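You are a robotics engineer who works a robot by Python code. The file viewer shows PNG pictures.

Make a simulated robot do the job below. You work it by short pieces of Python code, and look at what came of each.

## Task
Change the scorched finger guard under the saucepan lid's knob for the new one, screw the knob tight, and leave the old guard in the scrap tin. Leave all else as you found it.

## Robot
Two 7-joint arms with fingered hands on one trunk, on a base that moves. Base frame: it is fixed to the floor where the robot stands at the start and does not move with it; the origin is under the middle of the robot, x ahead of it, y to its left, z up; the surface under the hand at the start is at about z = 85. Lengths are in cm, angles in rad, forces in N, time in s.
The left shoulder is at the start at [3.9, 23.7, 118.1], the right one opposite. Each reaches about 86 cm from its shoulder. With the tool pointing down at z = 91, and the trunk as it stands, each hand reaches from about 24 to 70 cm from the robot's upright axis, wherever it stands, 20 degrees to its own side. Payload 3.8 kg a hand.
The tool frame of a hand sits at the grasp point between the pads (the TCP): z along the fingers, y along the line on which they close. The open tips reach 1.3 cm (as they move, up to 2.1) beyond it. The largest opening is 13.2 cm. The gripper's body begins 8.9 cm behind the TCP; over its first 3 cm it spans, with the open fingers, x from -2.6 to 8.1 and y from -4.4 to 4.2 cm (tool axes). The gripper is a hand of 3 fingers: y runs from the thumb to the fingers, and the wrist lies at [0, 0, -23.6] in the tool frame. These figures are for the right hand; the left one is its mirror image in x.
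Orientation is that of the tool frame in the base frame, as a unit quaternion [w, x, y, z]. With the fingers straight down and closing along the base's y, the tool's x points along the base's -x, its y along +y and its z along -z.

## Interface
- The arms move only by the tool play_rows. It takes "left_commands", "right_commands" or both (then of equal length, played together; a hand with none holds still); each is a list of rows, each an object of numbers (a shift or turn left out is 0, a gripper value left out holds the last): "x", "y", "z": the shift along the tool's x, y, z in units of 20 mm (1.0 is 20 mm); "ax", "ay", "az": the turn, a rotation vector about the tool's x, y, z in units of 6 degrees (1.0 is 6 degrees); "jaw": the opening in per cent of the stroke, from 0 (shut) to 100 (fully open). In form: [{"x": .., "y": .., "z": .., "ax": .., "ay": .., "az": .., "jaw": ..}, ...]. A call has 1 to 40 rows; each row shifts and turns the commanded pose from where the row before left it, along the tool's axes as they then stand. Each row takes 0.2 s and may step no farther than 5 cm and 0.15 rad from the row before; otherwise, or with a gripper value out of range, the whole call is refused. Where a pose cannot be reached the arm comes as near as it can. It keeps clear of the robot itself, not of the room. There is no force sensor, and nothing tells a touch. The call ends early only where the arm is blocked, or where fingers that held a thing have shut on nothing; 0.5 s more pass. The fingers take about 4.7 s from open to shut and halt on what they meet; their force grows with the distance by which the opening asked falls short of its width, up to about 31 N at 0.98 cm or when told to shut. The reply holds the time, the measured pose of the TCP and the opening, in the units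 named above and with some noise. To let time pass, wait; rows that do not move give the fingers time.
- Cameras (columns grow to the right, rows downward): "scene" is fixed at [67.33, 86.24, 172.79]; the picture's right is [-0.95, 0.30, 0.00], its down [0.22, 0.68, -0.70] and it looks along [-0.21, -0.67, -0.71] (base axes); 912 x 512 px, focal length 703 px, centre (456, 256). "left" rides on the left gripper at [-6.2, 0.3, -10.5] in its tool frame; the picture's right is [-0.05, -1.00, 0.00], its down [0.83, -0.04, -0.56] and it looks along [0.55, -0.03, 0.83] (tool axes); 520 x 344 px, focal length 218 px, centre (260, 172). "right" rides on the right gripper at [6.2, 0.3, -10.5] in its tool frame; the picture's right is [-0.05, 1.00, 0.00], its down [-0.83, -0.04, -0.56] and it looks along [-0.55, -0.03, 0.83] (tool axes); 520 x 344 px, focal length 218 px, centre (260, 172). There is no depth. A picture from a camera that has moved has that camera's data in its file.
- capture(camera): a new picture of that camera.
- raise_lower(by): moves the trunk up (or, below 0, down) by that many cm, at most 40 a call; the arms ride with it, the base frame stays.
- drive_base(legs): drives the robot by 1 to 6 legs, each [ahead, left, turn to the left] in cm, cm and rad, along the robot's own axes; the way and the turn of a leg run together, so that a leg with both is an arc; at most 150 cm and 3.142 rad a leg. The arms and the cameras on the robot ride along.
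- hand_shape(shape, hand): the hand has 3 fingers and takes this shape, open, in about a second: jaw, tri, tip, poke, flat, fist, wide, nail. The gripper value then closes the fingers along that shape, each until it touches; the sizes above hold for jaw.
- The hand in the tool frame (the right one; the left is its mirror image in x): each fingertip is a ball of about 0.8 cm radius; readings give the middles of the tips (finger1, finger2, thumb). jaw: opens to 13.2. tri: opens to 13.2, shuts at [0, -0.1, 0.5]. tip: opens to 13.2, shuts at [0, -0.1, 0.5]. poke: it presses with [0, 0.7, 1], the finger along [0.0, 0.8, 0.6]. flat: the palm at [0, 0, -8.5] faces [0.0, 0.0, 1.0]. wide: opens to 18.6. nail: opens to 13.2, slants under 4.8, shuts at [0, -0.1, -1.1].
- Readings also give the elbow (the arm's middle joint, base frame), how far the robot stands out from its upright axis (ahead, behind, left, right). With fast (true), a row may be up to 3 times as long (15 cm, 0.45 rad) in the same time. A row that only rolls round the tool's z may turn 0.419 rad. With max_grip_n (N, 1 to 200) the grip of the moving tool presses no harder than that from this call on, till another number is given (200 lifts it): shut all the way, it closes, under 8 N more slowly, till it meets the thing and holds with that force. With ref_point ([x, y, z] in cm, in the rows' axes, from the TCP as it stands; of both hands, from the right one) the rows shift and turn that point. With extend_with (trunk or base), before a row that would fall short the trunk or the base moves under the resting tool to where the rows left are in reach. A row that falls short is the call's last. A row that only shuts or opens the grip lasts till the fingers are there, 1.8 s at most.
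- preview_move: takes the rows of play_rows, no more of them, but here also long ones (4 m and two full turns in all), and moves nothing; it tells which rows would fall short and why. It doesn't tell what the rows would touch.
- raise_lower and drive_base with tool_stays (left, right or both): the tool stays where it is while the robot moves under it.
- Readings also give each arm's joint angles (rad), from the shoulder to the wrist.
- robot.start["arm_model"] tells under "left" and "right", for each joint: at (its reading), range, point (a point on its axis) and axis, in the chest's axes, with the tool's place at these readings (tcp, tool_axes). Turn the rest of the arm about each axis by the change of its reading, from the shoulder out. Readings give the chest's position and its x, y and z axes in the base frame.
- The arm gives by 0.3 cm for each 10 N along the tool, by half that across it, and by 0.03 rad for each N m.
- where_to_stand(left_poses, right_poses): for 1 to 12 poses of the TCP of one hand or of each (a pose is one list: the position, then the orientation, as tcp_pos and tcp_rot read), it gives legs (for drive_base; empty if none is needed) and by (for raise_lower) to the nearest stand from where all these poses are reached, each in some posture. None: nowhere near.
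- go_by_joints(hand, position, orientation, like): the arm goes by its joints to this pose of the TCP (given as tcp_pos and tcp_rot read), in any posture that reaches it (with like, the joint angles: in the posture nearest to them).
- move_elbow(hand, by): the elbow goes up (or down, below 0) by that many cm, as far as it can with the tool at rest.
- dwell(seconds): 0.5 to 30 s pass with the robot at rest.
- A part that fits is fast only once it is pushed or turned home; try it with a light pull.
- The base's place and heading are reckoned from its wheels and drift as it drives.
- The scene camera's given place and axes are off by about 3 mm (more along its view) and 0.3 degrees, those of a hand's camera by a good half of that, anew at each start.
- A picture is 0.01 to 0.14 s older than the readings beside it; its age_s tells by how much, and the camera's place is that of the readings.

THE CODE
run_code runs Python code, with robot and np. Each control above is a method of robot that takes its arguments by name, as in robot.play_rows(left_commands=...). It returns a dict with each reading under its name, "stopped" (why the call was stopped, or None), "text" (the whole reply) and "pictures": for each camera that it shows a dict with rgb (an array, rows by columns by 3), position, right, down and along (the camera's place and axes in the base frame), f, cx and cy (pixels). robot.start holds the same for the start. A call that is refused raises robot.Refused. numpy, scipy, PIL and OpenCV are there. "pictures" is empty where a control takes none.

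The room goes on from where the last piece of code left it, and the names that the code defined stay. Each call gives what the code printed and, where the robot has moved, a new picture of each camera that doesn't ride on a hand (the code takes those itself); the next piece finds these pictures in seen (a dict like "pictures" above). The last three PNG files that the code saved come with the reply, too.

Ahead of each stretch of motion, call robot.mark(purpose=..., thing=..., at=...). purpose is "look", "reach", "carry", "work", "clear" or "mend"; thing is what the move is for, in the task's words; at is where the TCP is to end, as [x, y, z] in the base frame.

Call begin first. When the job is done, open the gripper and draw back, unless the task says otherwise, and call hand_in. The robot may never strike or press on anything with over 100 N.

Request:
begin()

```text
The code runs in /workdir/runs/start0.
time: 0.0
left_tcp_pos: [47.76, 26.73, 99.8]
left_tcp_rot: [0.0, -0.001, 1.0, 0.0]
left_grip_width: 13.17
left_shape: jaw
left_fingertips: [[-1.2, 7.43, 0.51], [1.2, 7.37, 0.56], [0.08, -7.49, 0.42]]
left_joint angles: [1.513, 1.246, -1.114, 1.756, -1.466, 1.63, -0.716]
left_elbow: [25.87, 47.38, 121.3]
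right_tcp_pos: [50.05, -7.5, 105.52]
right_tcp_rot: [0.0, 0.0, 1.0, 0.001]
right_grip_width: 13.16
right_shape: jaw
right_fingertips: [[1.14, 7.41, 0.46], [-1.24, 7.34, 0.47], [0.0, -7.48, 0.45]]
right_joint angles: [2.414, 0.698, -2.169, 1.466, -0.726, 1.157, 2.384]
right_elbow: [29.46, -26.6, 139.0]
trunk travel left (down, up): [-46.7, 1.5]
robot x, y, heading: [-0.1, 0.31, -0.001]
stands out: [56.4, 28.0, 54.0, 34.0]
chest position: [-0.52, 0.03, 117.04]
chest axes: [[0.9812, 0.0, -0.1931], [0.0, 1.0, 0.0], [0.1931, 0.0, 0.9812]]
at 0 s; pictures: scene
```

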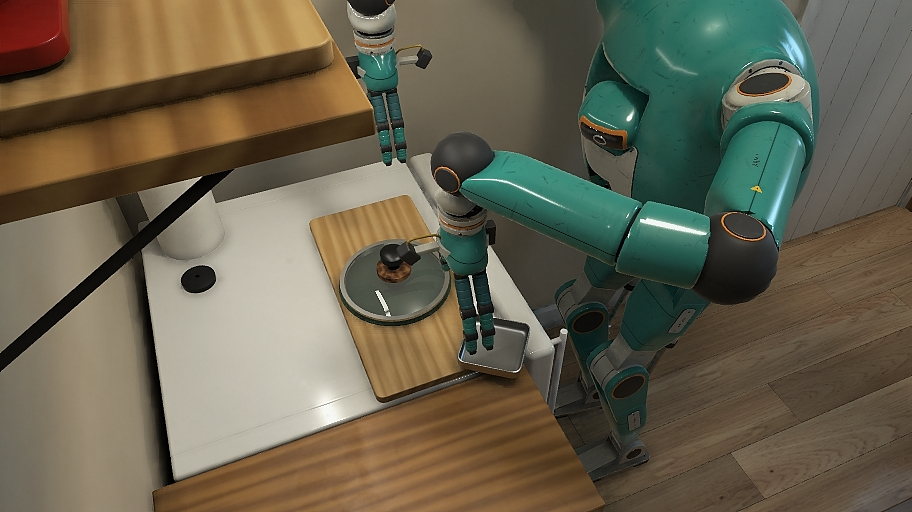

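```python
from PIL import Image
import json
print({k:(v if k not in('pictures','arm_model') else '...') for k,v in robot.start.items()})
def save(p,name,scale=1,crop=None):
    im=Image.fromarray(p['rgb'])
    if crop: im=im.crop(crop)
    if scale!=1: im=im.resize((int(im.width*scale),int(im.height*scale)),Image.LANCZOS)
    im.save(name)
P={}
for c in ['scene','left','right']:
    r=robot.capture(camera=c); P[c]=r['pictures'][c]
    print(c,{k:v for k,v in P[c].items() if k!='rgb'})
save(P['scene'],'s.png',3,(140,140,600,440))
save(P['left'],'l.png',2)
save(P['right'],'r.png',2)
print(robot.start['arm_model'])
```

```text
{'stopped': None, 'text': 'time: 0.0\nleft_tcp_pos: [47.76, 26.73, 99.8]\nleft_tcp_rot: [0.0, -0.001, 1.0, 0.0]\nleft_grip_width: 13.17\nleft_shape: jaw\nleft_fingertips: [[-1.2, 7.43, 0.51], [1.2, 7.37, 0.56], [0.08, -7.49, 0.42]]\nleft_joint angles: [1.513, 1.246, -1.114, 1.756, -1.466, 1.63, -0.716]\nleft_elbow: [25.87, 47.38, 121.3]\nright_tcp_pos: [50.05, -7.5, 105.52]\nright_tcp_rot: [0.0, 0.0, 1.0, 0.001]\nright_grip_width: 13.16\nright_shape: jaw\nright_fingertips: [[1.14, 7.41, 0.46], [-1.24, 7.34, 0.47], [0.0, -7.48, 0.45]]\nright_joint angles: [2.414, 0.698, -2.169, 1.466, -0.726, 1.157, 2.384]\nright_elbow: [29.46, -26.6, 139.0]\ntrunk travel left (down, up): [-46.7, 1.5]\nrobot x, y, heading: [-0.1, 0.31, -0.001]\nstands out: [56.4, 28.0, 54.0, 34.0]\nchest position: [-0.52, 0.03, 117.04]\nchest axes: [[0.9812, 0.0, -0.1931], [0.0, 1.0, 0.0], [0.1931, 0.0, 0.9812]]', 'time': 0.0, 'left_tcp_pos': [47.76, 26.73, 99.8], 'left_tcp_rot': [0.0, -0.001, 1.0, 0.0], 'left_grip_width': 13.17, 'left_shape': 'jaw', 'left_fingertips': [[-1.2, 7.43, 0.51], [1.2, 7.37, 0.56], [0.08, -7.49, 0.42]], 'left_joint angles': [1.513, 1.246, -1.114, 1.756, -1.466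, 1.63, -0.716], 'left_elbow': [25.87, 47.38, 121.3], 'right_tcp_pos': [50.05, -7.5, 105.52], 'right_tcp_rot': [0.0, 0.0, 1.0, 0.001], 'right_grip_width': 13.16, 'right_shape': 'jaw', 'right_fingertips': [[1.14, 7.41, 0.46], [-1.24, 7.34, 0.47], [0.0, -7.48, 0.45]], 'right_joint angles': [2.414, 0.698, -2.169, 1.466, -0.726, 1.157, 2.384], 'right_elbow': [29.46, -26.6, 139.0], 'trunk travel left (down, up)': [-46.7, 1.5], 'robot x, y, heading': [-0.1, 0.31, -0.001], 'stands out': [56.4, 28.0, 54.0, 34.0], 'chest position': [-0.52, 0.03, 117.04], 'chest axes': [[0.9812, 0.0, -0.1931], [0.0, 1.0, 0.0], [0.1931, 0.0, 0.9812]], 'pictures': '...', 'arm_model': '...'}
scene {'position': array([ 67.33,  86.24, 172.79]), 'right': array([-0.9525,  0.3046,  0.    ]), 'down': array([ 0.2174,  0.6798, -0.7005]), 'along': array([-0.2134, -0.6672, -0.7137]), 'f': 703.4, 'cx': 456.0, 'cy': 256.0, 'age_s': 0.021}
left {'position': array([ 53.81,  27.13, 110.23]), 'right': array([ 0.0535, -0.9986,  0.0021]), 'down': array([-0.8309, -0.0433,  0.5548]), 'along': array([-0.5539, -0.0314, -0.8319]), 'f': 217.5, 'cx': 260.0, 'cy': 172.0, 'age_s': 0.039}
right {'position': array([ 44.06,  -7.18, 116.07]), 'right': array([0.0535, 0.9985, 0.0021]), 'down': array([ 0.8306, -0.0457,  0.5549]), 'along': array([ 0.5542, -0.028 , -0.8319]), 'f': 217.5, 'cx': 260.0, 'cy': 172.0, 'age_s': 0.025}
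{'left': {'at': [1.5139, 1.24686, -1.11335, 1.75545, -1.46608, 1.62979, -0.71611], 'range': [[-1.15192, 2.96706], [-0.40143, 2.56563], [-2.56563, 2.56563], [0.03491, 2.51327], [-2.86234, 2.86234], [-2.00713, 2.00713], [-3.00197, 3.00197]], 'point': [[2.0, 17.39, 0.0], [4.04, 23.72, 1.84], [9.68, 31.32, 3.85], [25.07, 47.21, 9.22], [33.19, 41.99, 11.71], [45.99, 26.76, 15.45], [47.05, 26.76, 10.05]], 'axis': [[0.0, -0.9553, -0.2955], [0.0568, -0.295, 0.9538], [-0.5832, -0.7852, -0.2081], [0.3069, 0.0243, -0.9514], [-0.6323, 0.7524, -0.1847], [0.7396, 0.6572, 0.1454], [-0.1931, 0.0003, 0.9812]], 'slides': [False, False, False, False, False, False, False], 'tcp': [50.55, 26.75, -7.74], 'tool_axes': [[-0.9812, -0.0009, -0.1931], [-0.0009, 1.0, -0.0005], [0.1931, -0.0003, -0.9812]]}, 'right': {'at': [2.41327, 0.69883, -2.16997, 1.46643, -0.72676, 1.15733, 2.38464], 'range': [[-1.15192, 2.96706], [-0.40143, 2.56563], [-2.56563, 2.56563], [0.03491, 2.51327], [-2.86234, 2.86234], [-2.00713, 2.00713], [-3.00197, 3.00197]], 'point': [[2.0, -17.39, 0.0], [3.36, -23.24, 3.4], [9.29, -24.86, 10.87], [25.01, -26.61, 27.24], [33.24, -20.98, 27.02], [47.3, -7.51, 21.5], [48.36, -7.51, 16.11]], 'axis': [[0.0, -0.9553, 0.2955], [0.7463, -0.1967, -0.6359], [0.6134, -0.1677, 0.7718], [-0.4705, 0.7073, 0.5276], [0.6948, 0.6656, -0.2726], [-0.7131, 0.6869, -0.1404], [0.1932, 0.0001, -0.9812]], 'slides': [False, False, False, False, False, False, False], 'tcp': [51.86, -7.51, -1.69], 'tool_axes': [[-0.9812, 0.0003, -0.1932], [0.0003, 1.0, 0.0001], [0.1932, 0.0001, -0.9812]]}}
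at 0 s; pictures: s.png, l.png, r.png
```

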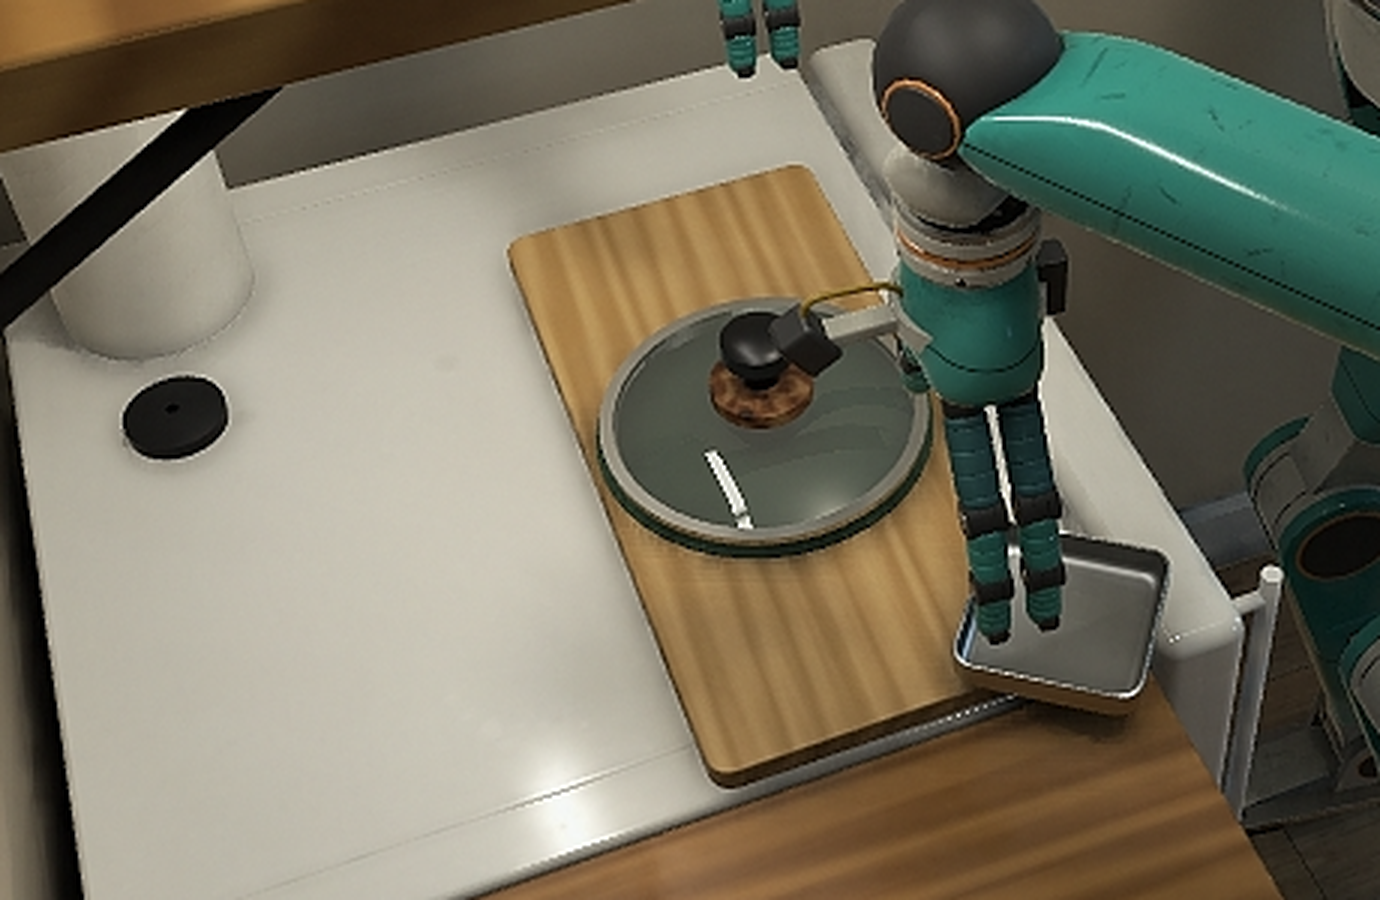

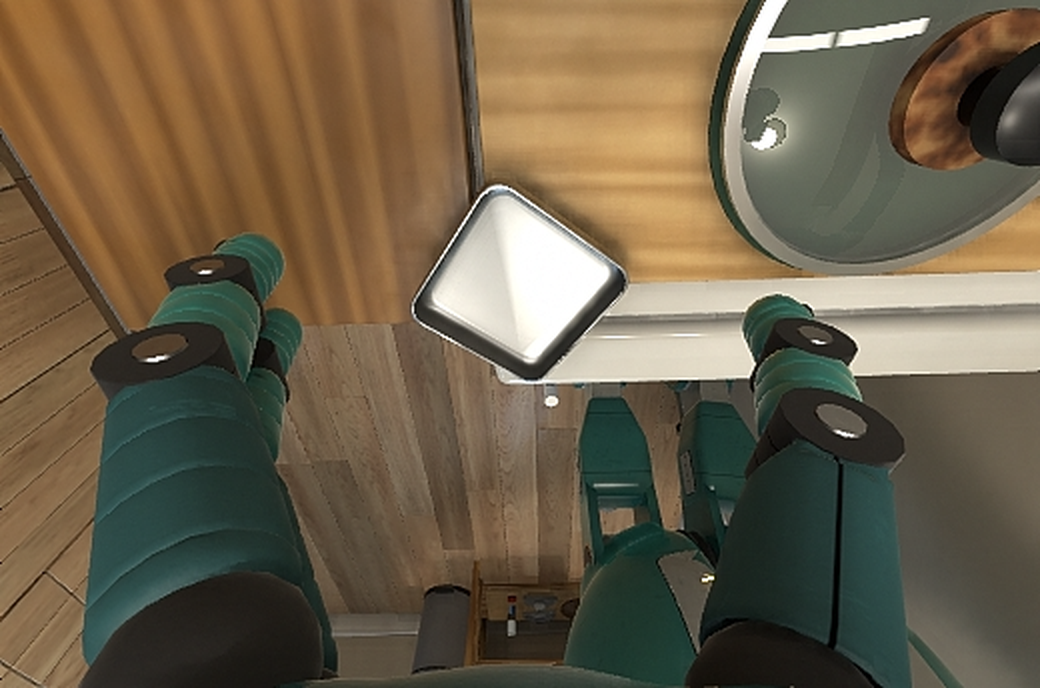

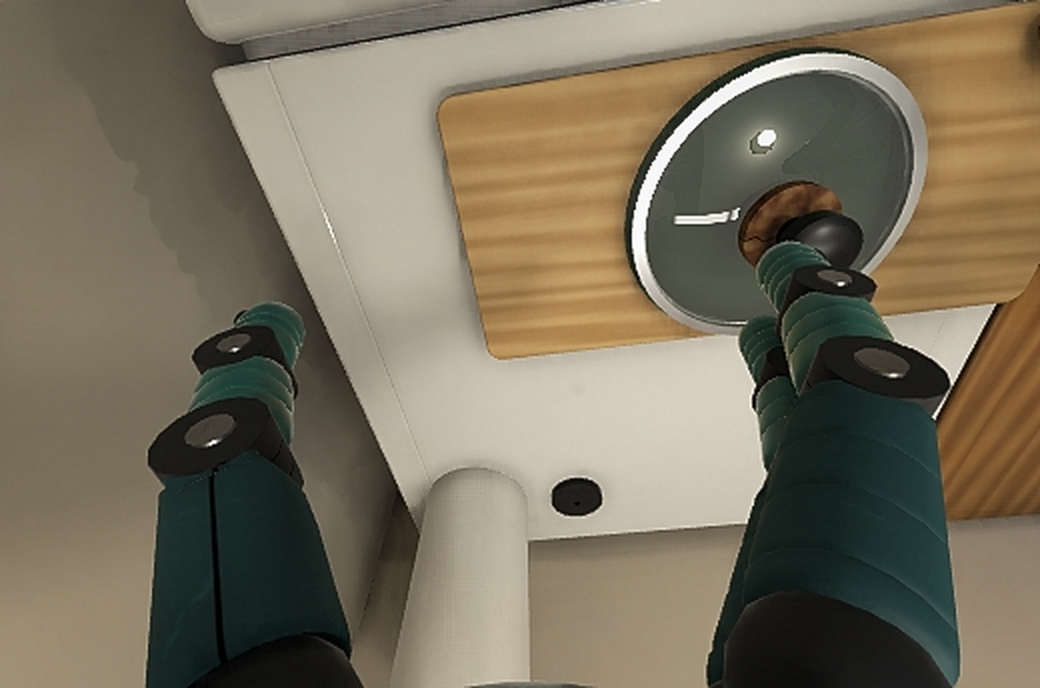

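```python
def ray(p,u,v):
    d=p['along']+p['right']*(u-p['cx'])/p['f']+p['down']*(v-p['cy'])/p['f']
    return np.array(p['position']),d/np.linalg.norm(d)
def onz(p,u,v,z):
    o,d=ray(p,u,v); return o+d*(z-o[2])/d[2]
def proj(p,X):
    d=np.asarray(X,float)-p['position']; w=d@p['along']
    return np.stack([p['cx']+p['f']*(d@p['right'])/w,p['cy']+p['f']*(d@p['down'])/w],-1)
def tri(*obs):
    A=np.zeros((3,3));b=np.zeros(3);R=[]
    for p,u,v in obs:
        o,d=ray(p,u,v);M=np.eye(3)-np.outer(d,d);A+=M;b+=M@o;R.append((M,o))
    X=np.linalg.solve(A,b);return X,[float(np.linalg.norm(M@(X-o))) for M,o in R]
def avgcap(c,n=8):
    ps=[robot.capture(camera=c)['pictures'][c] for i in range(n)]
    p=dict(ps[-1]); p['rgb']=np.mean([q['rgb'].astype(float) for q in ps],0).round().astype(np.uint8)
    for k in ['position','right','down','along']: p[k]=np.mean([q[k] for q in ps],0)
    return p
P0={c:avgcap(c) for c in ['scene','left','right']}
save(P0['scene'],'s.png',8,(330,220,470,340))
save(P0['left'],'l.png',6,(340,0,520,150))
save(P0['right'],'r.png',6,(300,10,480,180))
```

```text
at 0 s; pictures: s.png, l.png, r.png
```

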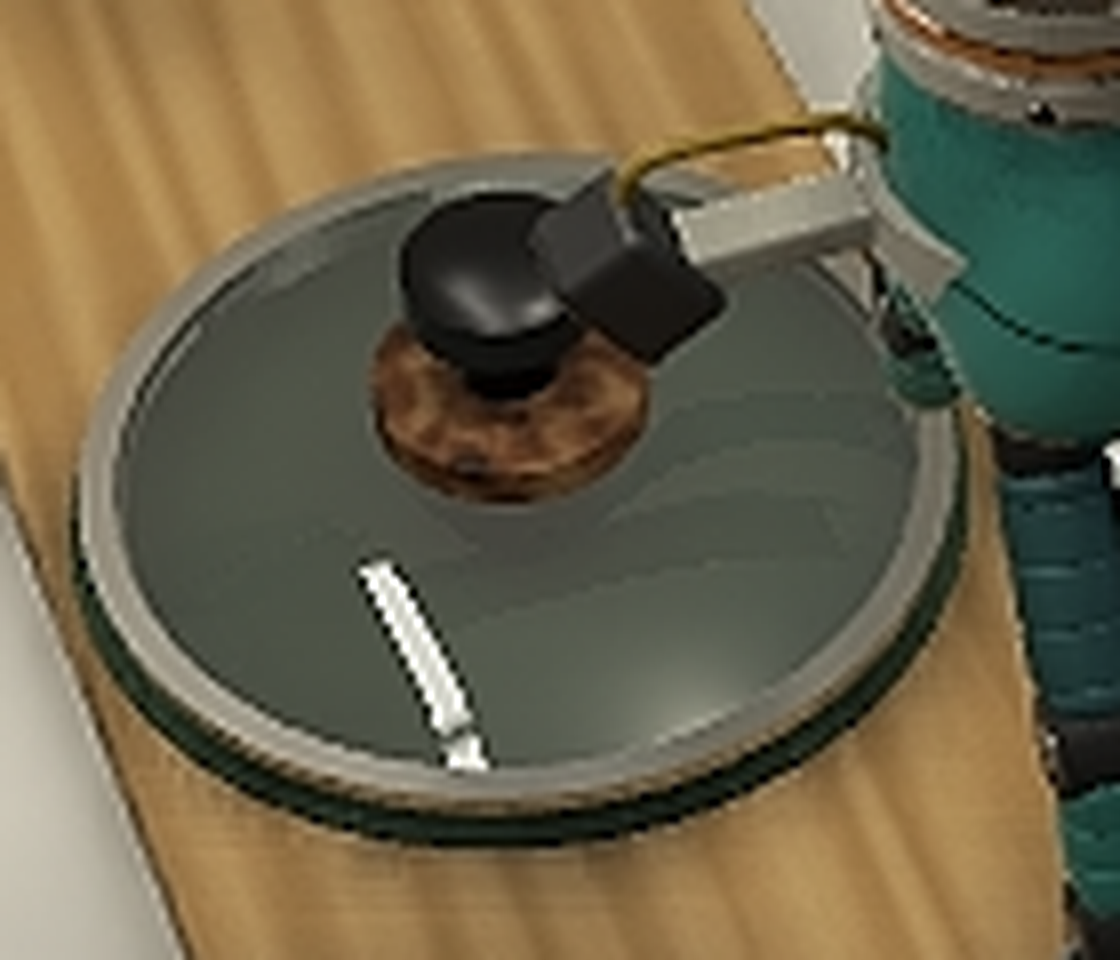

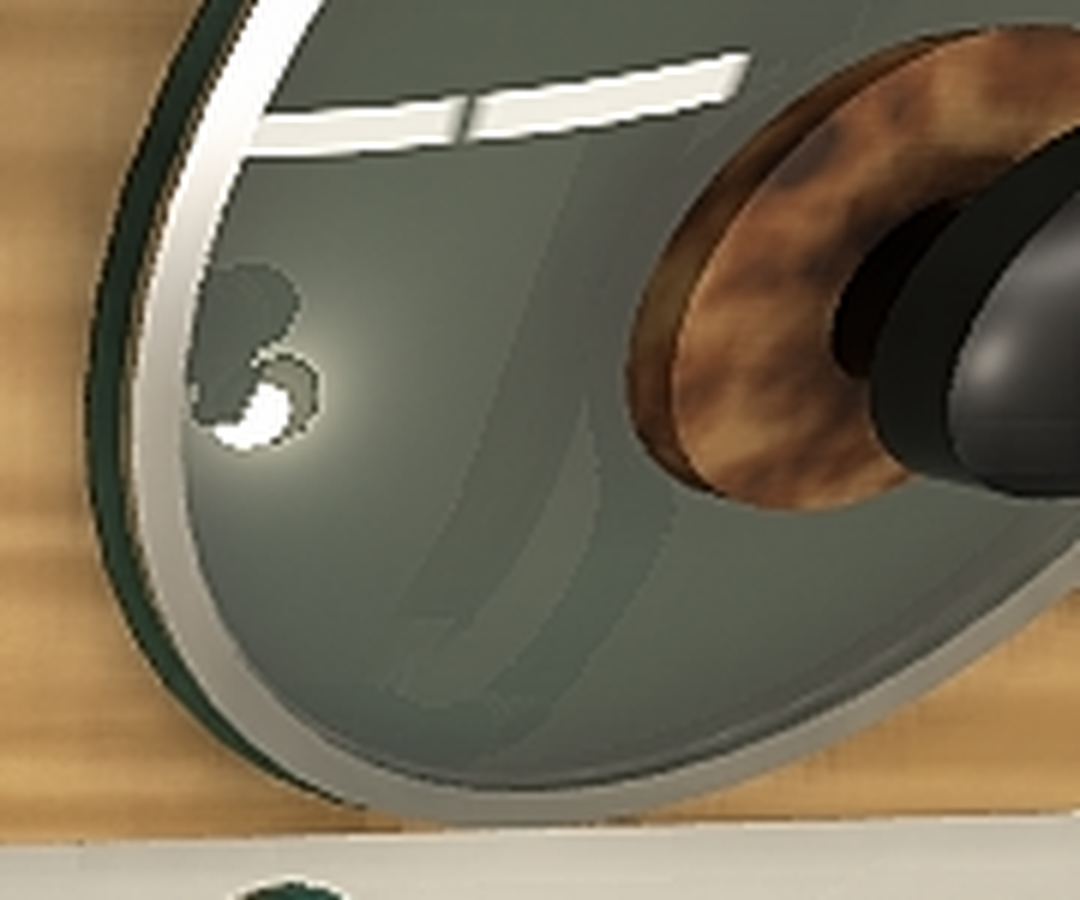

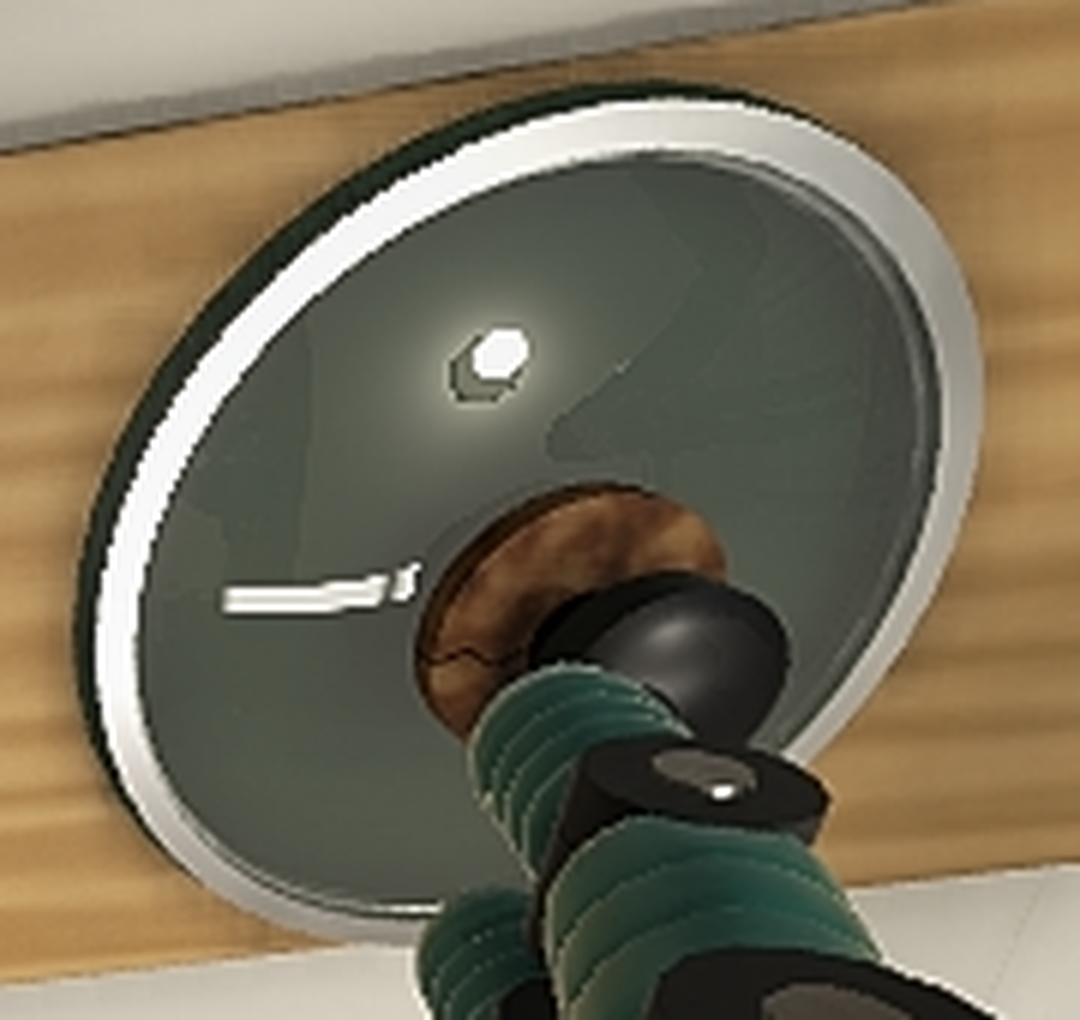

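```python
from scipy.optimize import least_squares
from PIL import ImageDraw
def cv(pts,off,s): return [(off[0]+x/s,off[1]+y/s) for x,y in pts]
S=lambda pts:(P0['scene'],cv(pts,(330,220),8))
L=lambda pts:(P0['left'],cv(pts,(340,0),6))
Rr=lambda pts:(P0['right'],cv(pts,(300,10),6))
th=np.linspace(0,2*np.pi,1441)
def circ(c): return np.stack([c[0]+c[3]*np.cos(th),c[1]+c[3]*np.sin(th),c[2]+0*th],1)
def cres(c,obs):
    out=[]
    for p,pts in obs:
        for u,v in pts:
            X=onz(p,u,v,c[2]); d=np.linalg.norm(X-p['position'])
            out.append((np.hypot(X[0]-c[0],X[1]-c[1])-c[3]))
    return np.array(out)
def fitc(obs,c0,fixz=None):
    if fixz is None:
        r=least_squares(lambda c:cres(c,obs),c0); return r.x.round(2),np.abs(r.fun).max().round(2)
    r=least_squares(lambda c:cres([c[0],c[1],fixz,c[2]],obs),[c0[0],c0[1],c0[3]]); return np.array([r.x[0],r.x[1],fixz,r.x[2]]).round(2),np.abs(r.fun).max().round(2)
rim_in=[S([(115,510),(150,620),(250,712),(400,762),(520,768),(700,725),(850,618),(915,480),(170,345),(300,235)]),
 L([(320,5),(245,160),(190,350),(190,520),(250,680),(380,770),(520,792),(750,745),(950,640),(1070,550)]),
 Rr([(660,150),(500,185),(320,295),(190,470),(140,650),(190,830),(300,900),(400,915),(820,200),(920,320),(942,430),(900,610),(800,745)])]
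print('rim in',fitc(rim_in,[55,8,88,9]))
green=[S([(70,540),(110,680),(250,795),(400,842),(520,848),(700,808),(880,690),(968,500)]),
 L([(205,5),(130,170),(85,400),(105,570),(190,720),(300,790)]),
 Rr([(650,82),(480,115),(300,220),(150,400),(75,620),(95,740)])]
print('green',fitc(green,[55,8,88,9]))
gtop=[S([(375,400),(410,450),(500,478),(590,455),(648,385),(400,330)]),
 L([(1040,25),(930,55),(800,140),(700,275),(672,380),(700,470),(800,510),(900,482)]),
 Rr([(620,490),(550,510),(480,565),(435,650),(445,715),(690,515),(725,570)])]
print('guard top',fitc(gtop,[55,8,90,3]))
gbot=[S([(385,445),(440,490),(510,503),(590,482),(640,435)]),
 L([(900,42),(780,115),(680,230),(627,370),(650,455)]),
 Rr([(580,483),(500,520),(440,590),(415,660)])]
print('guard bot',fitc(gbot,[55,8,90,3]))
save(P0['scene'],'s.png',12,(165,250,235,310))
save(P0['right'],'r.png',16,(260,225,320,275))
save(P0['left'],'l.png',7,(190,80,330,200))
```

```text
rim in (array([53.52,  8.86, 88.27,  8.11]), np.float64(0.44))
green (array([53.41,  8.9 , 87.18,  9.15]), np.float64(0.38))
guard top (array([53.4 ,  8.79, 90.52,  2.67]), np.float64(0.41))
guard bot (array([53.35,  8.91, 90.16,  2.86]), np.float64(0.37))
at 0 s; pictures: s.png, r.png, l.png
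```

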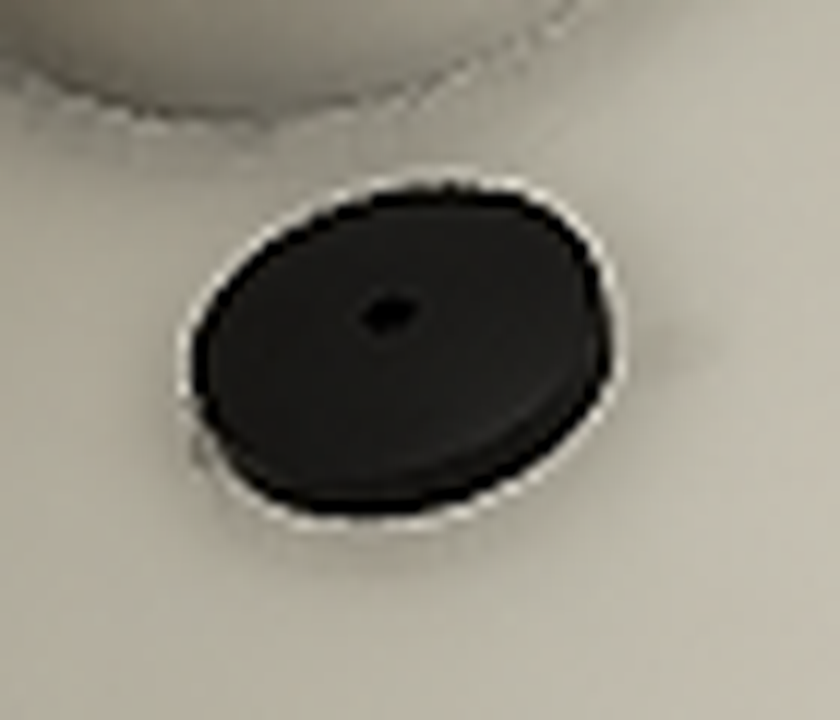

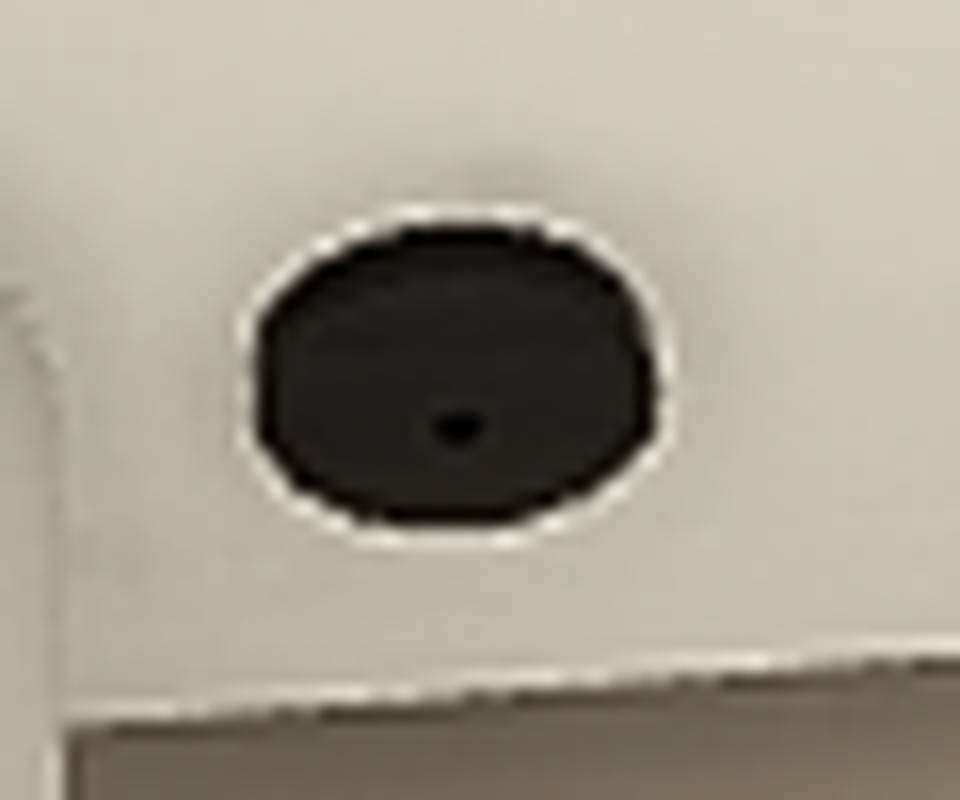

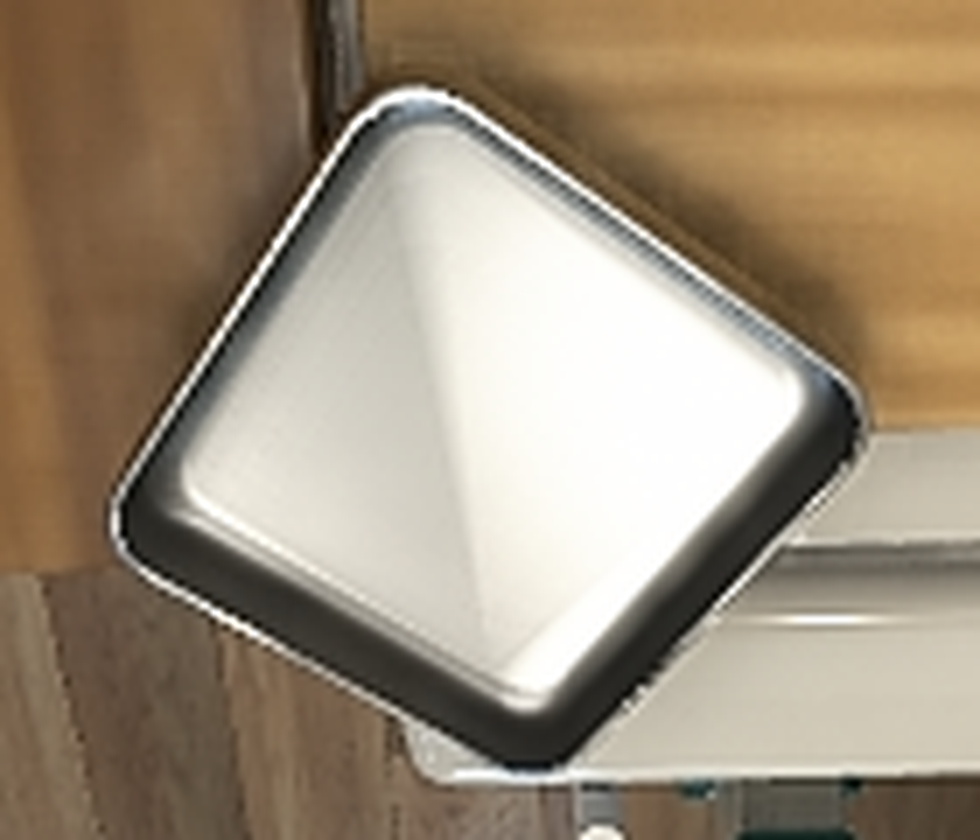

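```python
s,l,r=P0['scene'],P0['left'],P0['right']
print('new hole',tri((s,165+388/12,250+314/12),(r,260+457/16,225+428/16)))
ng_top=[(s,cv([(192,365),(230,280),(320,210),(440,183),(540,200),(600,270),(560,385),(460,460),(350,485),(240,450)],(165,250),12))]
ng_topr=[(r,cv([(255,400),(290,480),(370,525),(450,532),(560,505),(650,430)],(260,225),16))]
print(fitc(ng_top+ng_topr,[85,0,86,3]))
for nm,ob in [('rim',rim_in),('green',green),('gtop',gtop),('gbot',gbot)]:
    for idx in [(0,1),(0,2),(1,2)]:
        print(nm,idx,fitc([ob[i] for i in idx],[55,8,88,5]))
# tin corners
tl=cv([(415,85),(870,420),(540,775),(110,530)],(190,80),7)
ts=cv([(953,660),(1010,525),(1170,555),(1138,700)],(140,140),3)
for a,b in zip(tl,ts): print('tin',tri((l,*a),(s,*b)))
# board corners
print('board',tri((s,140+512/3,140+245/3),(r,490/2,358/2)),tri((s,140+808/3,140+165/3),(r,438/2,98/2)))
print('table corner',tri((s,140+790/3,140+65/3),(r,214/2,70/2)))
save(s,'s.png',2)
save(s,'l.png',8,(440,300,580,400))
```

```text
new hole (array([84.22877011, -3.06815251, 86.74019912]), [0.1780491716939221, 0.1780491716939249])
(array([84.16, -2.94, 86.42,  2.85]), np.float64(0.29))
rim (0, 1) (array([53.27,  8.88, 88.18,  8.09]), np.float64(0.2))
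rim (0, 2) (array([53.56,  8.84, 88.27,  8.08]), np.float64(0.5))
rim (1, 2) (array([53.72,  8.82, 88.25,  8.2 ]), np.float64(0.32))
green (0, 1) (array([53.24,  8.95, 87.14,  9.12]), np.float64(0.19))
green (0, 2) (array([53.42,  8.81, 87.03,  9.09]), np.float64(0.43))
green (1, 2) (array([53.8 ,  8.9 , 87.65,  9.41]), np.float64(0.24))
gtop (0, 1) (array([53.39, 10.04, 91.87,  2.6 ]), np.float64(0.2))
gtop (0, 2) (array([53.4 ,  8.74, 90.52,  2.61]), np.float64(0.48))
gtop (1, 2) (array([53.56,  8.76, 90.55,  2.72]), np.float64(0.24))
gbot (0, 1) (array([53.36, 10.08, 91.27,  2.67]), np.float64(0.1))
gbot (0, 2) (array([53.34,  8.84, 90.09,  2.78]), np.float64(0.37))
gbot (1, 2) (array([53.57,  8.86, 89.86,  2.77]), np.float64(0.24))
tin (array([48.45415135, 27.83778204, 88.43865568]), [0.06321857560853988, 0.06321857560854487])
tin (array([43.07025814, 20.17827221, 87.60966722]), [0.3590344583673249, 0.3590344583673207])
tin (array([36.0163267 , 25.0840533 , 88.27233517]), [0.28864214778433, 0.2886421477843344])
tin (array([40.76017666, 32.69317016, 88.10308307]), [0.23618795997215952, 0.23618795997216416])
board (array([ 64.16226205, -10.44771304,  87.11592667]), [0.4026853985094768, 0.4026853985094759]) (array([ 45.5383785 , -11.84589816,  87.14243722]), [0.42019832936890633, 0.42019832936890955])
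table corner (array([ 43.35105766, -25.79006846,  84.20536235]), [0.5868913581393228, 0.5868913581393254])
at 0 s; pictures: s.png, l.png
```

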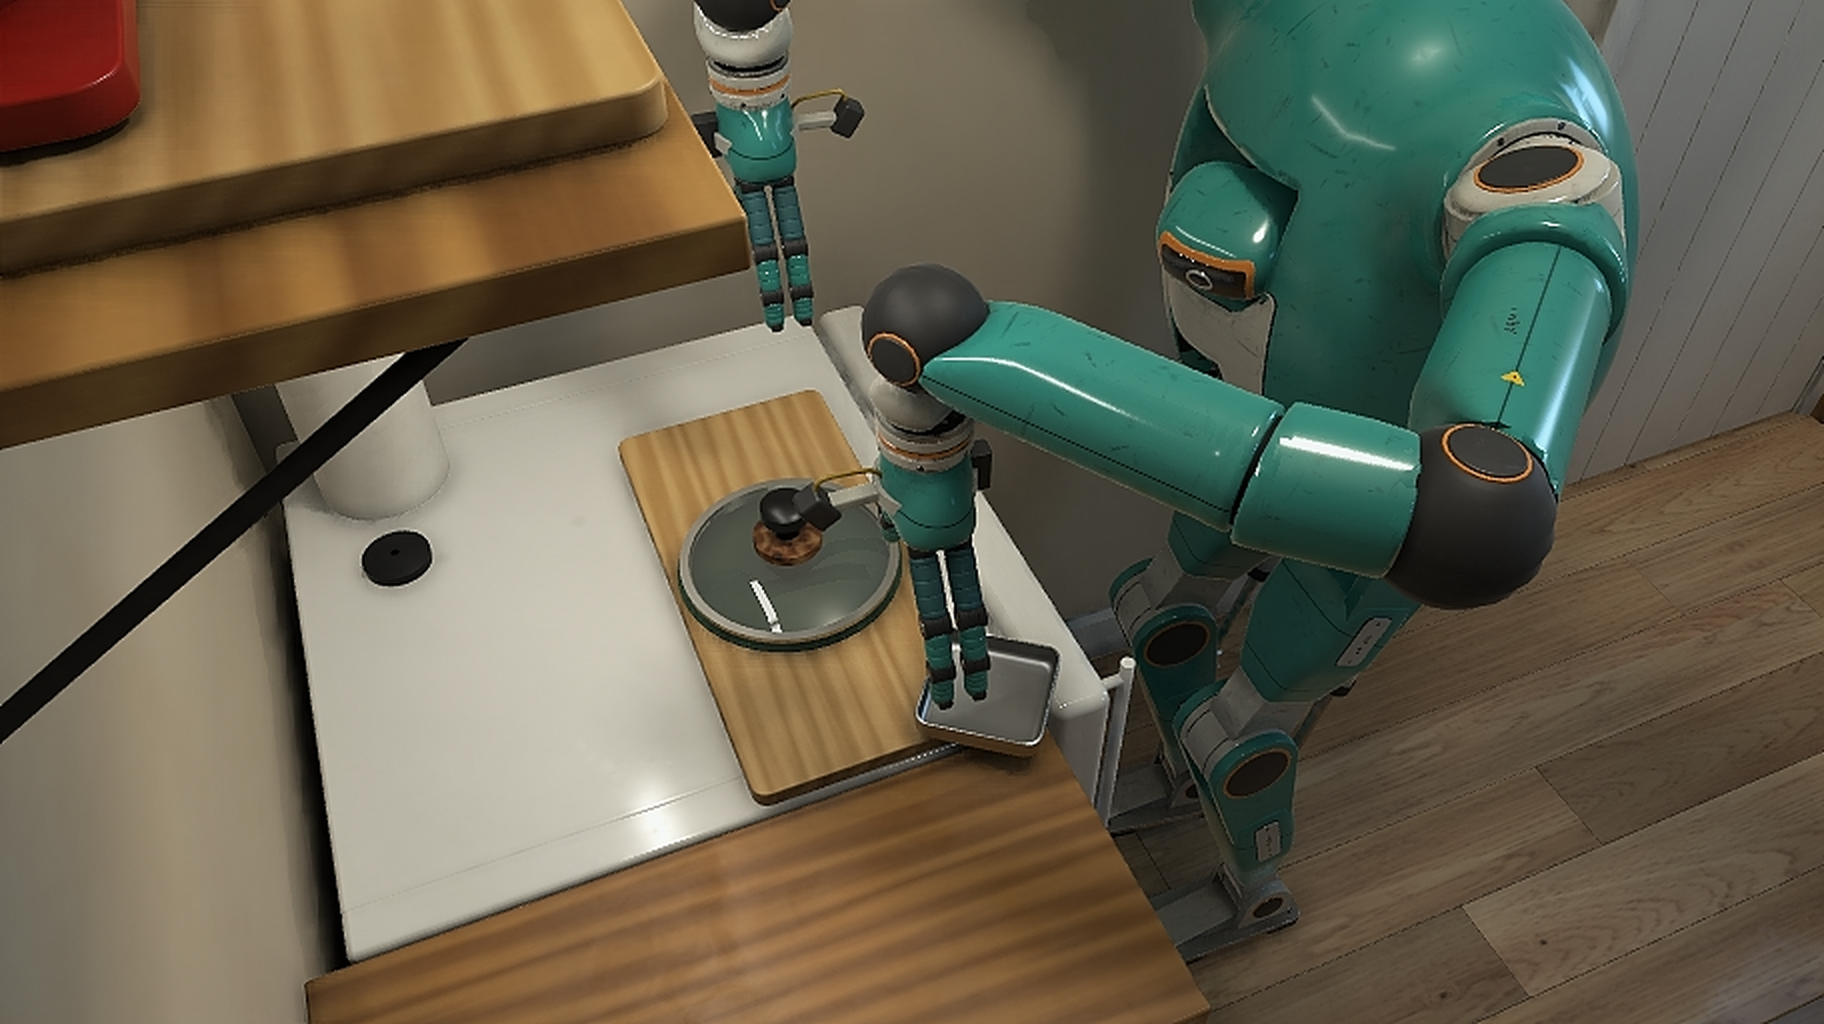

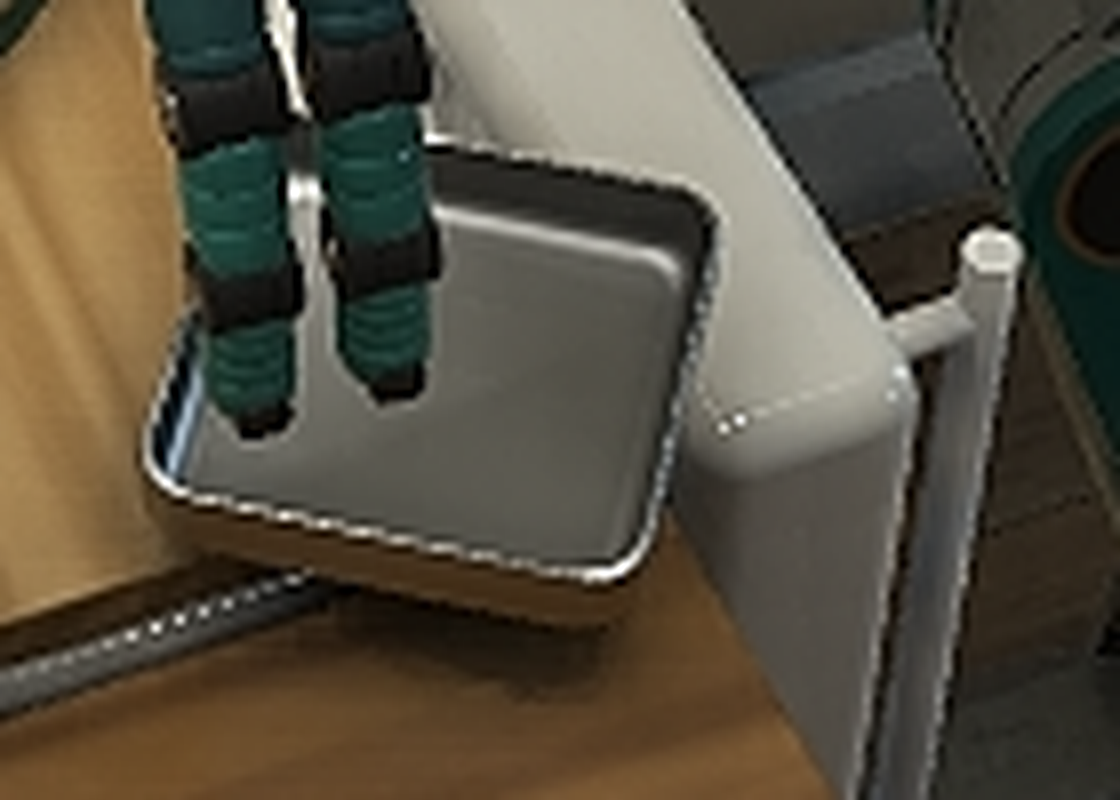

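```python
from scipy.spatial.transform import Rotation as Ro, Slerp
def q2R(q): return Ro.from_quat([q[1],q[2],q[3],q[0]]).as_matrix()
def R2q(R):
    q=Ro.from_matrix(R).as_quat(); return [float(q[3]),float(q[0]),float(q[1]),float(q[2])]
D=np.diag([-1.,1,-1])
def Rz(a): return Ro.from_euler('z',a,degrees=True).as_matrix()
def Rx(a): return Ro.from_euler('x',a,degrees=True).as_matrix()
def Ry(a): return Ro.from_euler('y',a,degrees=True).as_matrix()
def down(yaw): return Rz(yaw)@D
for hand in ['left','right']:
  for yaw in [0,90,-90,180]:
    try:
        o=robot.where_to_stand(**{hand+'_poses':[[84.2,-3,86.8]+R2q(down(yaw)),[84.2,-3,92]+R2q(down(yaw))]})
        print(hand,yaw,o['text'])
    except Exception as e: print(e)
def row_between(p0,R0,p1,R1):
    d=R0.T@(np.array(p1)-np.array(p0))/2.0
    a=np.degrees(Ro.from_matrix(R0.T@R1).as_rotvec())/6
    return dict(x=float(d[0]),y=float(d[1]),z=float(d[2]),ax=float(a[0]),ay=float(a[1]),az=float(a[2]))
st=robot.start
for hand in ['left','right']:
    o=robot.preview_move(**{hand+'_commands':[row_between(st[hand+'_tcp_pos'],q2R(st[hand+'_tcp_rot']),[84.2,-3,86.8],down(0))]})
    print(o['text'])
for nm,p,u,v,zs in [('board far-left',s,140+715/3,140+772/3,[86.5,87]),('board near edge',l,310,140,[86.5,87]),('board left edge',l,239,50,[86.5,87]),('door front',l,300,191,[85]),('handle',s,563.5,331.5,[70,75,80]),('roll',s,190,259,[85]),('roll',s,224,235,[85]),('roll',s,160,245,[85]),('fr back',s,174,478,[85]),('foot',l,303,199,[5]),('foot',l,355,201,[5])]:
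    print(nm,[onz(p,u,v,z).round(1) for z in zs])
print('handle',tri((s,563.5,331.5),(l,275.5,200.5)))
print('wall/floor',onz(s,550,326,0))
```

```text
left 0 legs: None
by: None
left 90 legs: None
by: None
left -90 legs: None
by: None
left 180 legs: None
by: None
right 0 legs: [[52.5, 67.5, 0.0], [0.0, 0.0, -0.262]]
by: 0.0
right 90 legs: [[52.5, 67.5, 0.0], [0.0, 0.0, -0.262]]
by: 0.0
right -90 legs: [[52.5, 67.5, 0.0], [0.0, 0.0, -0.262]]
by: 0.0
right 180 legs: [[52.5, 67.5, 0.0], [0.0, 0.0, -0.262]]
by: 0.0
left hand would fall short: row 1 (row 1: the arm is stretched; short by 25.2 cm and 0.0 rad; no clear posture reaches the last pose from here; it does with the base 21.2 cm ahead and -21.2 to the left and the trunk moved by -15.0; with extend_with the robot looks for a place from which the rows are in reach)
left fingertips at the last pose, as now bent (base frame): [[85.3, 4.4, 86.3], [82.9, 4.4, 86.3], [84.1, -10.5, 86.4]]
right hand would fall short: row 1 (row 1: the arm is stretched; short by 23.8 cm and 0.0 rad; no clear posture reaches the last pose from here; it does with the base 30.0 cm ahead and 0.0 to the left; with extend_with the robot looks for a place from which the rows are in reach)
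right fingertips at the last pose, as now bent (base frame): [[83.1, 4.3, 86.2], [85.5, 4.3, 86.2], [84.3, -10.6, 86.3]]
board far-left [array([60.8, 29.3, 86.5]), array([60.8, 29.6, 87. ])]
board near edge [array([42.9, 20.5, 86.5]), array([43.1, 20.7, 87. ])]
board left edge [array([51.9, 29. , 86.5]), array([51.9, 28.9, 87. ])]
door front [array([33.9, 20.1, 85. ])]
handle [array([23.6, 14.9, 70. ]), array([25.7, 18.3, 75. ]), array([27.9, 21.8, 80. ])]
roll [array([85.4, -9.2, 85. ])]
roll [array([ 79.3, -13.6,  85. ])]
roll [array([ 90.3, -14.5,  85. ])]
fr back [array([89.6, 32.3, 85. ])]
foot [array([-35.4,  -5.2,   5. ])]
foot [array([-35.3, -38.7,   5. ])]
handle (array([28.57730767, 22.92242041, 81.37537727]), [0.15938707702013388, 0.15938707702013793])
wall/floor [ -3.040861   -37.01894234   0.        ]
at 0 s; pictures: scene
```

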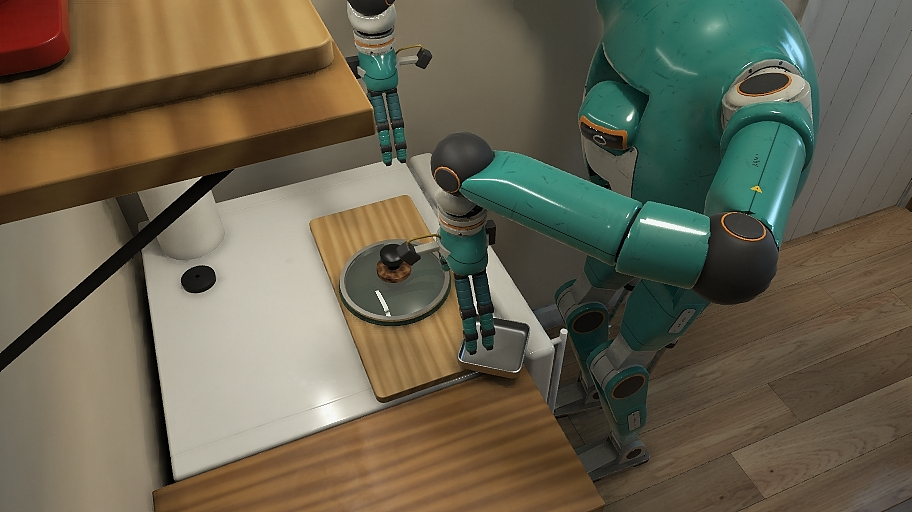

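```python
for hand in ['right','left']:
  for x in [58,62,66,70,74,78,82]:
    o=robot.preview_move(**{hand+'_commands':[row_between(st[hand+'_tcp_pos'],q2R(st[hand+'_tcp_rot']),[x,-3,86.8],down(0))]})
    w=robot.where_to_stand(**{hand+'_poses':[[x,-3,86.8]+R2q(down(0))]})
    print(hand,x,o['text'].split('\n')[0][:260],'|',w['text'].replace('\n',' '))
for hand in ['right','left']:
  for t in [10,20,30,45,60]:
    R=Ry(-t)@down(0)
    o=robot.preview_move(**{hand+'_commands':[row_between(st[hand+'_tcp_pos'],q2R(st[hand+'_tcp_rot']),[84.2,-3,86.8],R)]})
    w=robot.where_to_stand(**{hand+'_poses':[[84.2,-3,86.8]+R2q(R)]})
    print(hand,'tilt',t,R[:,2].round(2),o['text'].split('\n')[0][:260],'|',w['text'].replace('\n',' '))
save(s,'s.png',3,(500,0,850,512))
save(l,'l.png',5,(220,160,420,344))
```

```text
right 58 every row is in reach | legs: [[0.0, 0.0, 0.262]] by: -10.0
right 62 every row is in reach | legs: [[0.0, 0.0, 0.262]] by: -10.0
right 66 right hand would fall short: row 1 (row 1: the arm is stretched; short by 4.9 cm and 0.0 rad; the last pose is in reach with the trunk moved by -5.0 cm; with extend_with the robot looks for a place from which the rows are in reach) | legs: [[0.0, 0.0, 0.524]] by: -10.0
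right 70 right hand would fall short: row 1 (row 1: the arm is stretched; short by 9.4 cm and 0.0 rad; no clear posture reaches the last pose from here; it does with the base 10.0 cm ahead and 0.0 to the left and the trunk moved by -15.0; with extend_with the robot loo | legs: [[0.0, 0.0, 1.047]] by: 0.0
right 74 right hand would fall short: row 1 (row 1: the arm is stretched; short by 13.5 cm and 0.0 rad; no clear posture reaches the last pose from here; it does with the base 20.0 cm ahead and 0.0 to the left; with extend_with the robot looks for a place from which th | legs: [[0.0, 0.0, 1.047]] by: -10.0
right 78 right hand would fall short: row 1 (row 1: the arm is stretched; short by 17.7 cm and 0.0 rad; no clear posture reaches the last pose from here; it does with the base 20.0 cm ahead and 0.0 to the left and the trunk moved by -15.0; with extend_with the robot lo | legs: [[0.0, 0.0, 1.047]] by: -10.0
right 82 right hand would fall short: row 1 (row 1: the arm is stretched; short by 21.6 cm and 0.0 rad; no clear posture reaches the last pose from here; it does with the base 20.0 cm ahead and 0.0 to the left and the trunk moved by -15.0; with extend_with the robot lo | legs: [[0.0, 0.0, 1.047]] by: -10.0
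left 58 left hand would fall short: row 1 (row 1: the arm would meet the other arm; short by 2.1 cm and 0.0 rad; the last pose is in reach with the trunk moved by -30.0 cm; with extend_with the robot looks for a place from which the rows are in reach) | legs: [[0.0, 0.0, -0.262]] by: -10.0
left 62 left hand would fall short: row 1 (row 1: the arm is stretched; short by 2.6 cm and 0.0 rad; the last pose is in reach with the trunk moved by -5.0 cm; with extend_with the robot looks for a place from which the rows are in reach) | legs: [[0.0, 0.0, -0.524]] by: -10.0
left 66 left hand would fall short: row 1 (row 1: the arm is stretched; short by 7.0 cm and 0.0 rad; the last pose is in reach with the trunk moved by -15.0 cm; with extend_with the robot looks for a place from which the rows are in reach) | legs: [[0.0, 0.0, -0.524]] by: -10.0
left 70 left hand would fall short: row 1 (row 1: the arm is stretched; short by 11.2 cm and 0.0 rad; no clear posture reaches the last pose from here; it does with the base 7.1 cm ahead and -7.1 to the left and the trunk moved by -15.0; with extend_with the robot loo | legs: [[0.0, 0.0, -1.047]] by: 0.0
left 74 left hand would fall short: row 1 (row 1: the arm is stretched; short by 15.3 cm and 0.0 rad; no clear posture reaches the last pose from here; it does with the base 14.1 cm ahead and -14.1 to the left; with extend_with the robot looks for a place from which t | legs: [[0.0, 0.0, -1.047]] by: -10.0
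left 78 left hand would fall short: row 1 (row 1: the arm is stretched; short by 19.3 cm and 0.0 rad; no clear posture reaches the last pose from here; it does with the base 14.1 cm ahead and -14.1 to the left and the trunk moved by -15.0; with extend_with the robot l | legs: [[0.0, 0.0, -1.047]] by: -10.0
left 82 left hand would fall short: row 1 (row 1: the arm is stretched; short by 23.1 cm and 0.0 rad; no clear posture reaches the last pose from here; it does with the base 21.2 cm ahead and -21.2 to the left; with extend_with the robot looks for a place from which t | legs: [[0.0, 0.0, -1.047]] by: -10.0
right tilt 10 [ 0.17  0.   -0.98] right hand would fall short: row 1 (row 1: the arm is stretched; short by 21.7 cm and 0.087 rad; no clear posture reaches the last pose from here; it does with the base 20.0 cm ahead and 0.0 to the left and the trunk moved by -15.0; with extend_with the robot  | legs: [[0.0, 0.0, 1.047]] by: -10.0
right tilt 20 [ 0.34  0.   -0.94] right hand would fall short: row 1 (row 1: the arm is stretched; short by 18.9 cm and 0.175 rad; no clear posture reaches the last pose from here; it does with the base 20.0 cm ahead and 0.0 to the left; with extend_with the robot looks for a place from which  | legs: [[0.0, 0.0, 1.047]] by: -10.0
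right tilt 30 [ 0.5   0.   -0.87] right hand would fall short: row 1 (row 1: the arm is stretched; short by 15.4 cm and 0.209 rad; no clear posture reaches the last pose from here; it does with the base 10.0 cm ahead and 0.0 to the left and the trunk moved by -15.0; with extend_with the robot  | legs: [[0.0, 0.0, 1.047]] by: -10.0
right tilt 45 [ 0.71  0.   -0.71] right hand would fall short: row 1 (row 1: the arm is stretched; short by 9.6 cm and 0.192 rad; the last pose is in reach with the trunk moved by -10.0 cm; with extend_with the robot looks for a place from which the rows are in reach) | legs: [[0.0, 0.0, 0.524]] by: -10.0
right tilt 60 [ 0.87  0.   -0.5 ] right hand would fall short: row 1 (row 1: the arm is stretched; short by 5.1 cm and 0.122 rad; the last pose is in reach with the trunk moved by -15.0 cm; with extend_with the robot looks for a place from which the rows are in reach) | legs: [[0.0, 0.0, 0.262]] by: -20.0
left tilt 10 [ 0.17  0.   -0.98] left hand would fall short: row 1 (row 1: the arm is stretched; short by 22.6 cm and 0.087 rad; no clear posture reaches the last pose from here; it does with the base 14.1 cm ahead and -14.1 to the left and the trunk moved by -15.0; with extend_with the robot | legs: [[0.0, 0.0, -1.047]] by: -10.0
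left tilt 20 [ 0.34  0.   -0.94] left hand would fall short: row 1 (row 1: the arm is stretched; short by 19.6 cm and 0.14 rad; no clear posture reaches the last pose from here; it does with the base 14.1 cm ahead and -14.1 to the left and the trunk moved by -15.0; with extend_with the robot  | legs: [[0.0, 0.0, -1.047]] by: -10.0
left tilt 30 [ 0.5   0.   -0.87] left hand would fall short: row 1 (row 1: the arm is stretched; short by 16.3 cm and 0.175 rad; no clear posture reaches the last pose from here; it does with the base 14.1 cm ahead and -14.1 to the left; with extend_with the robot looks for a place from which | legs: [[0.0, 0.0, -1.047]] by: -10.0
left tilt 45 [ 0.71  0.   -0.71] left hand would fall short: row 1 (row 1: the arm is stretched; short by 11.2 cm and 0.175 rad; the last pose is in reach with the trunk moved by -25.0 cm; with extend_with the robot looks for a place from which the rows are in reach) | legs: [[0.0, 0.0, -0.524]] by: -20.0
left tilt 60 [ 0.87  0.   -0.5 ] left hand would fall short: row 1 (row 1: the arm is stretched; short by 7.4 cm and 0.157 rad; the last pose is in reach with the trunk moved by -10.0 cm; with extend_with the robot looks for a place from which the rows are in reach) | legs: [[0.0, 0.0, -0.524]] by: -10.0
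at 0 s; pictures: scene, s.png, l.png
```

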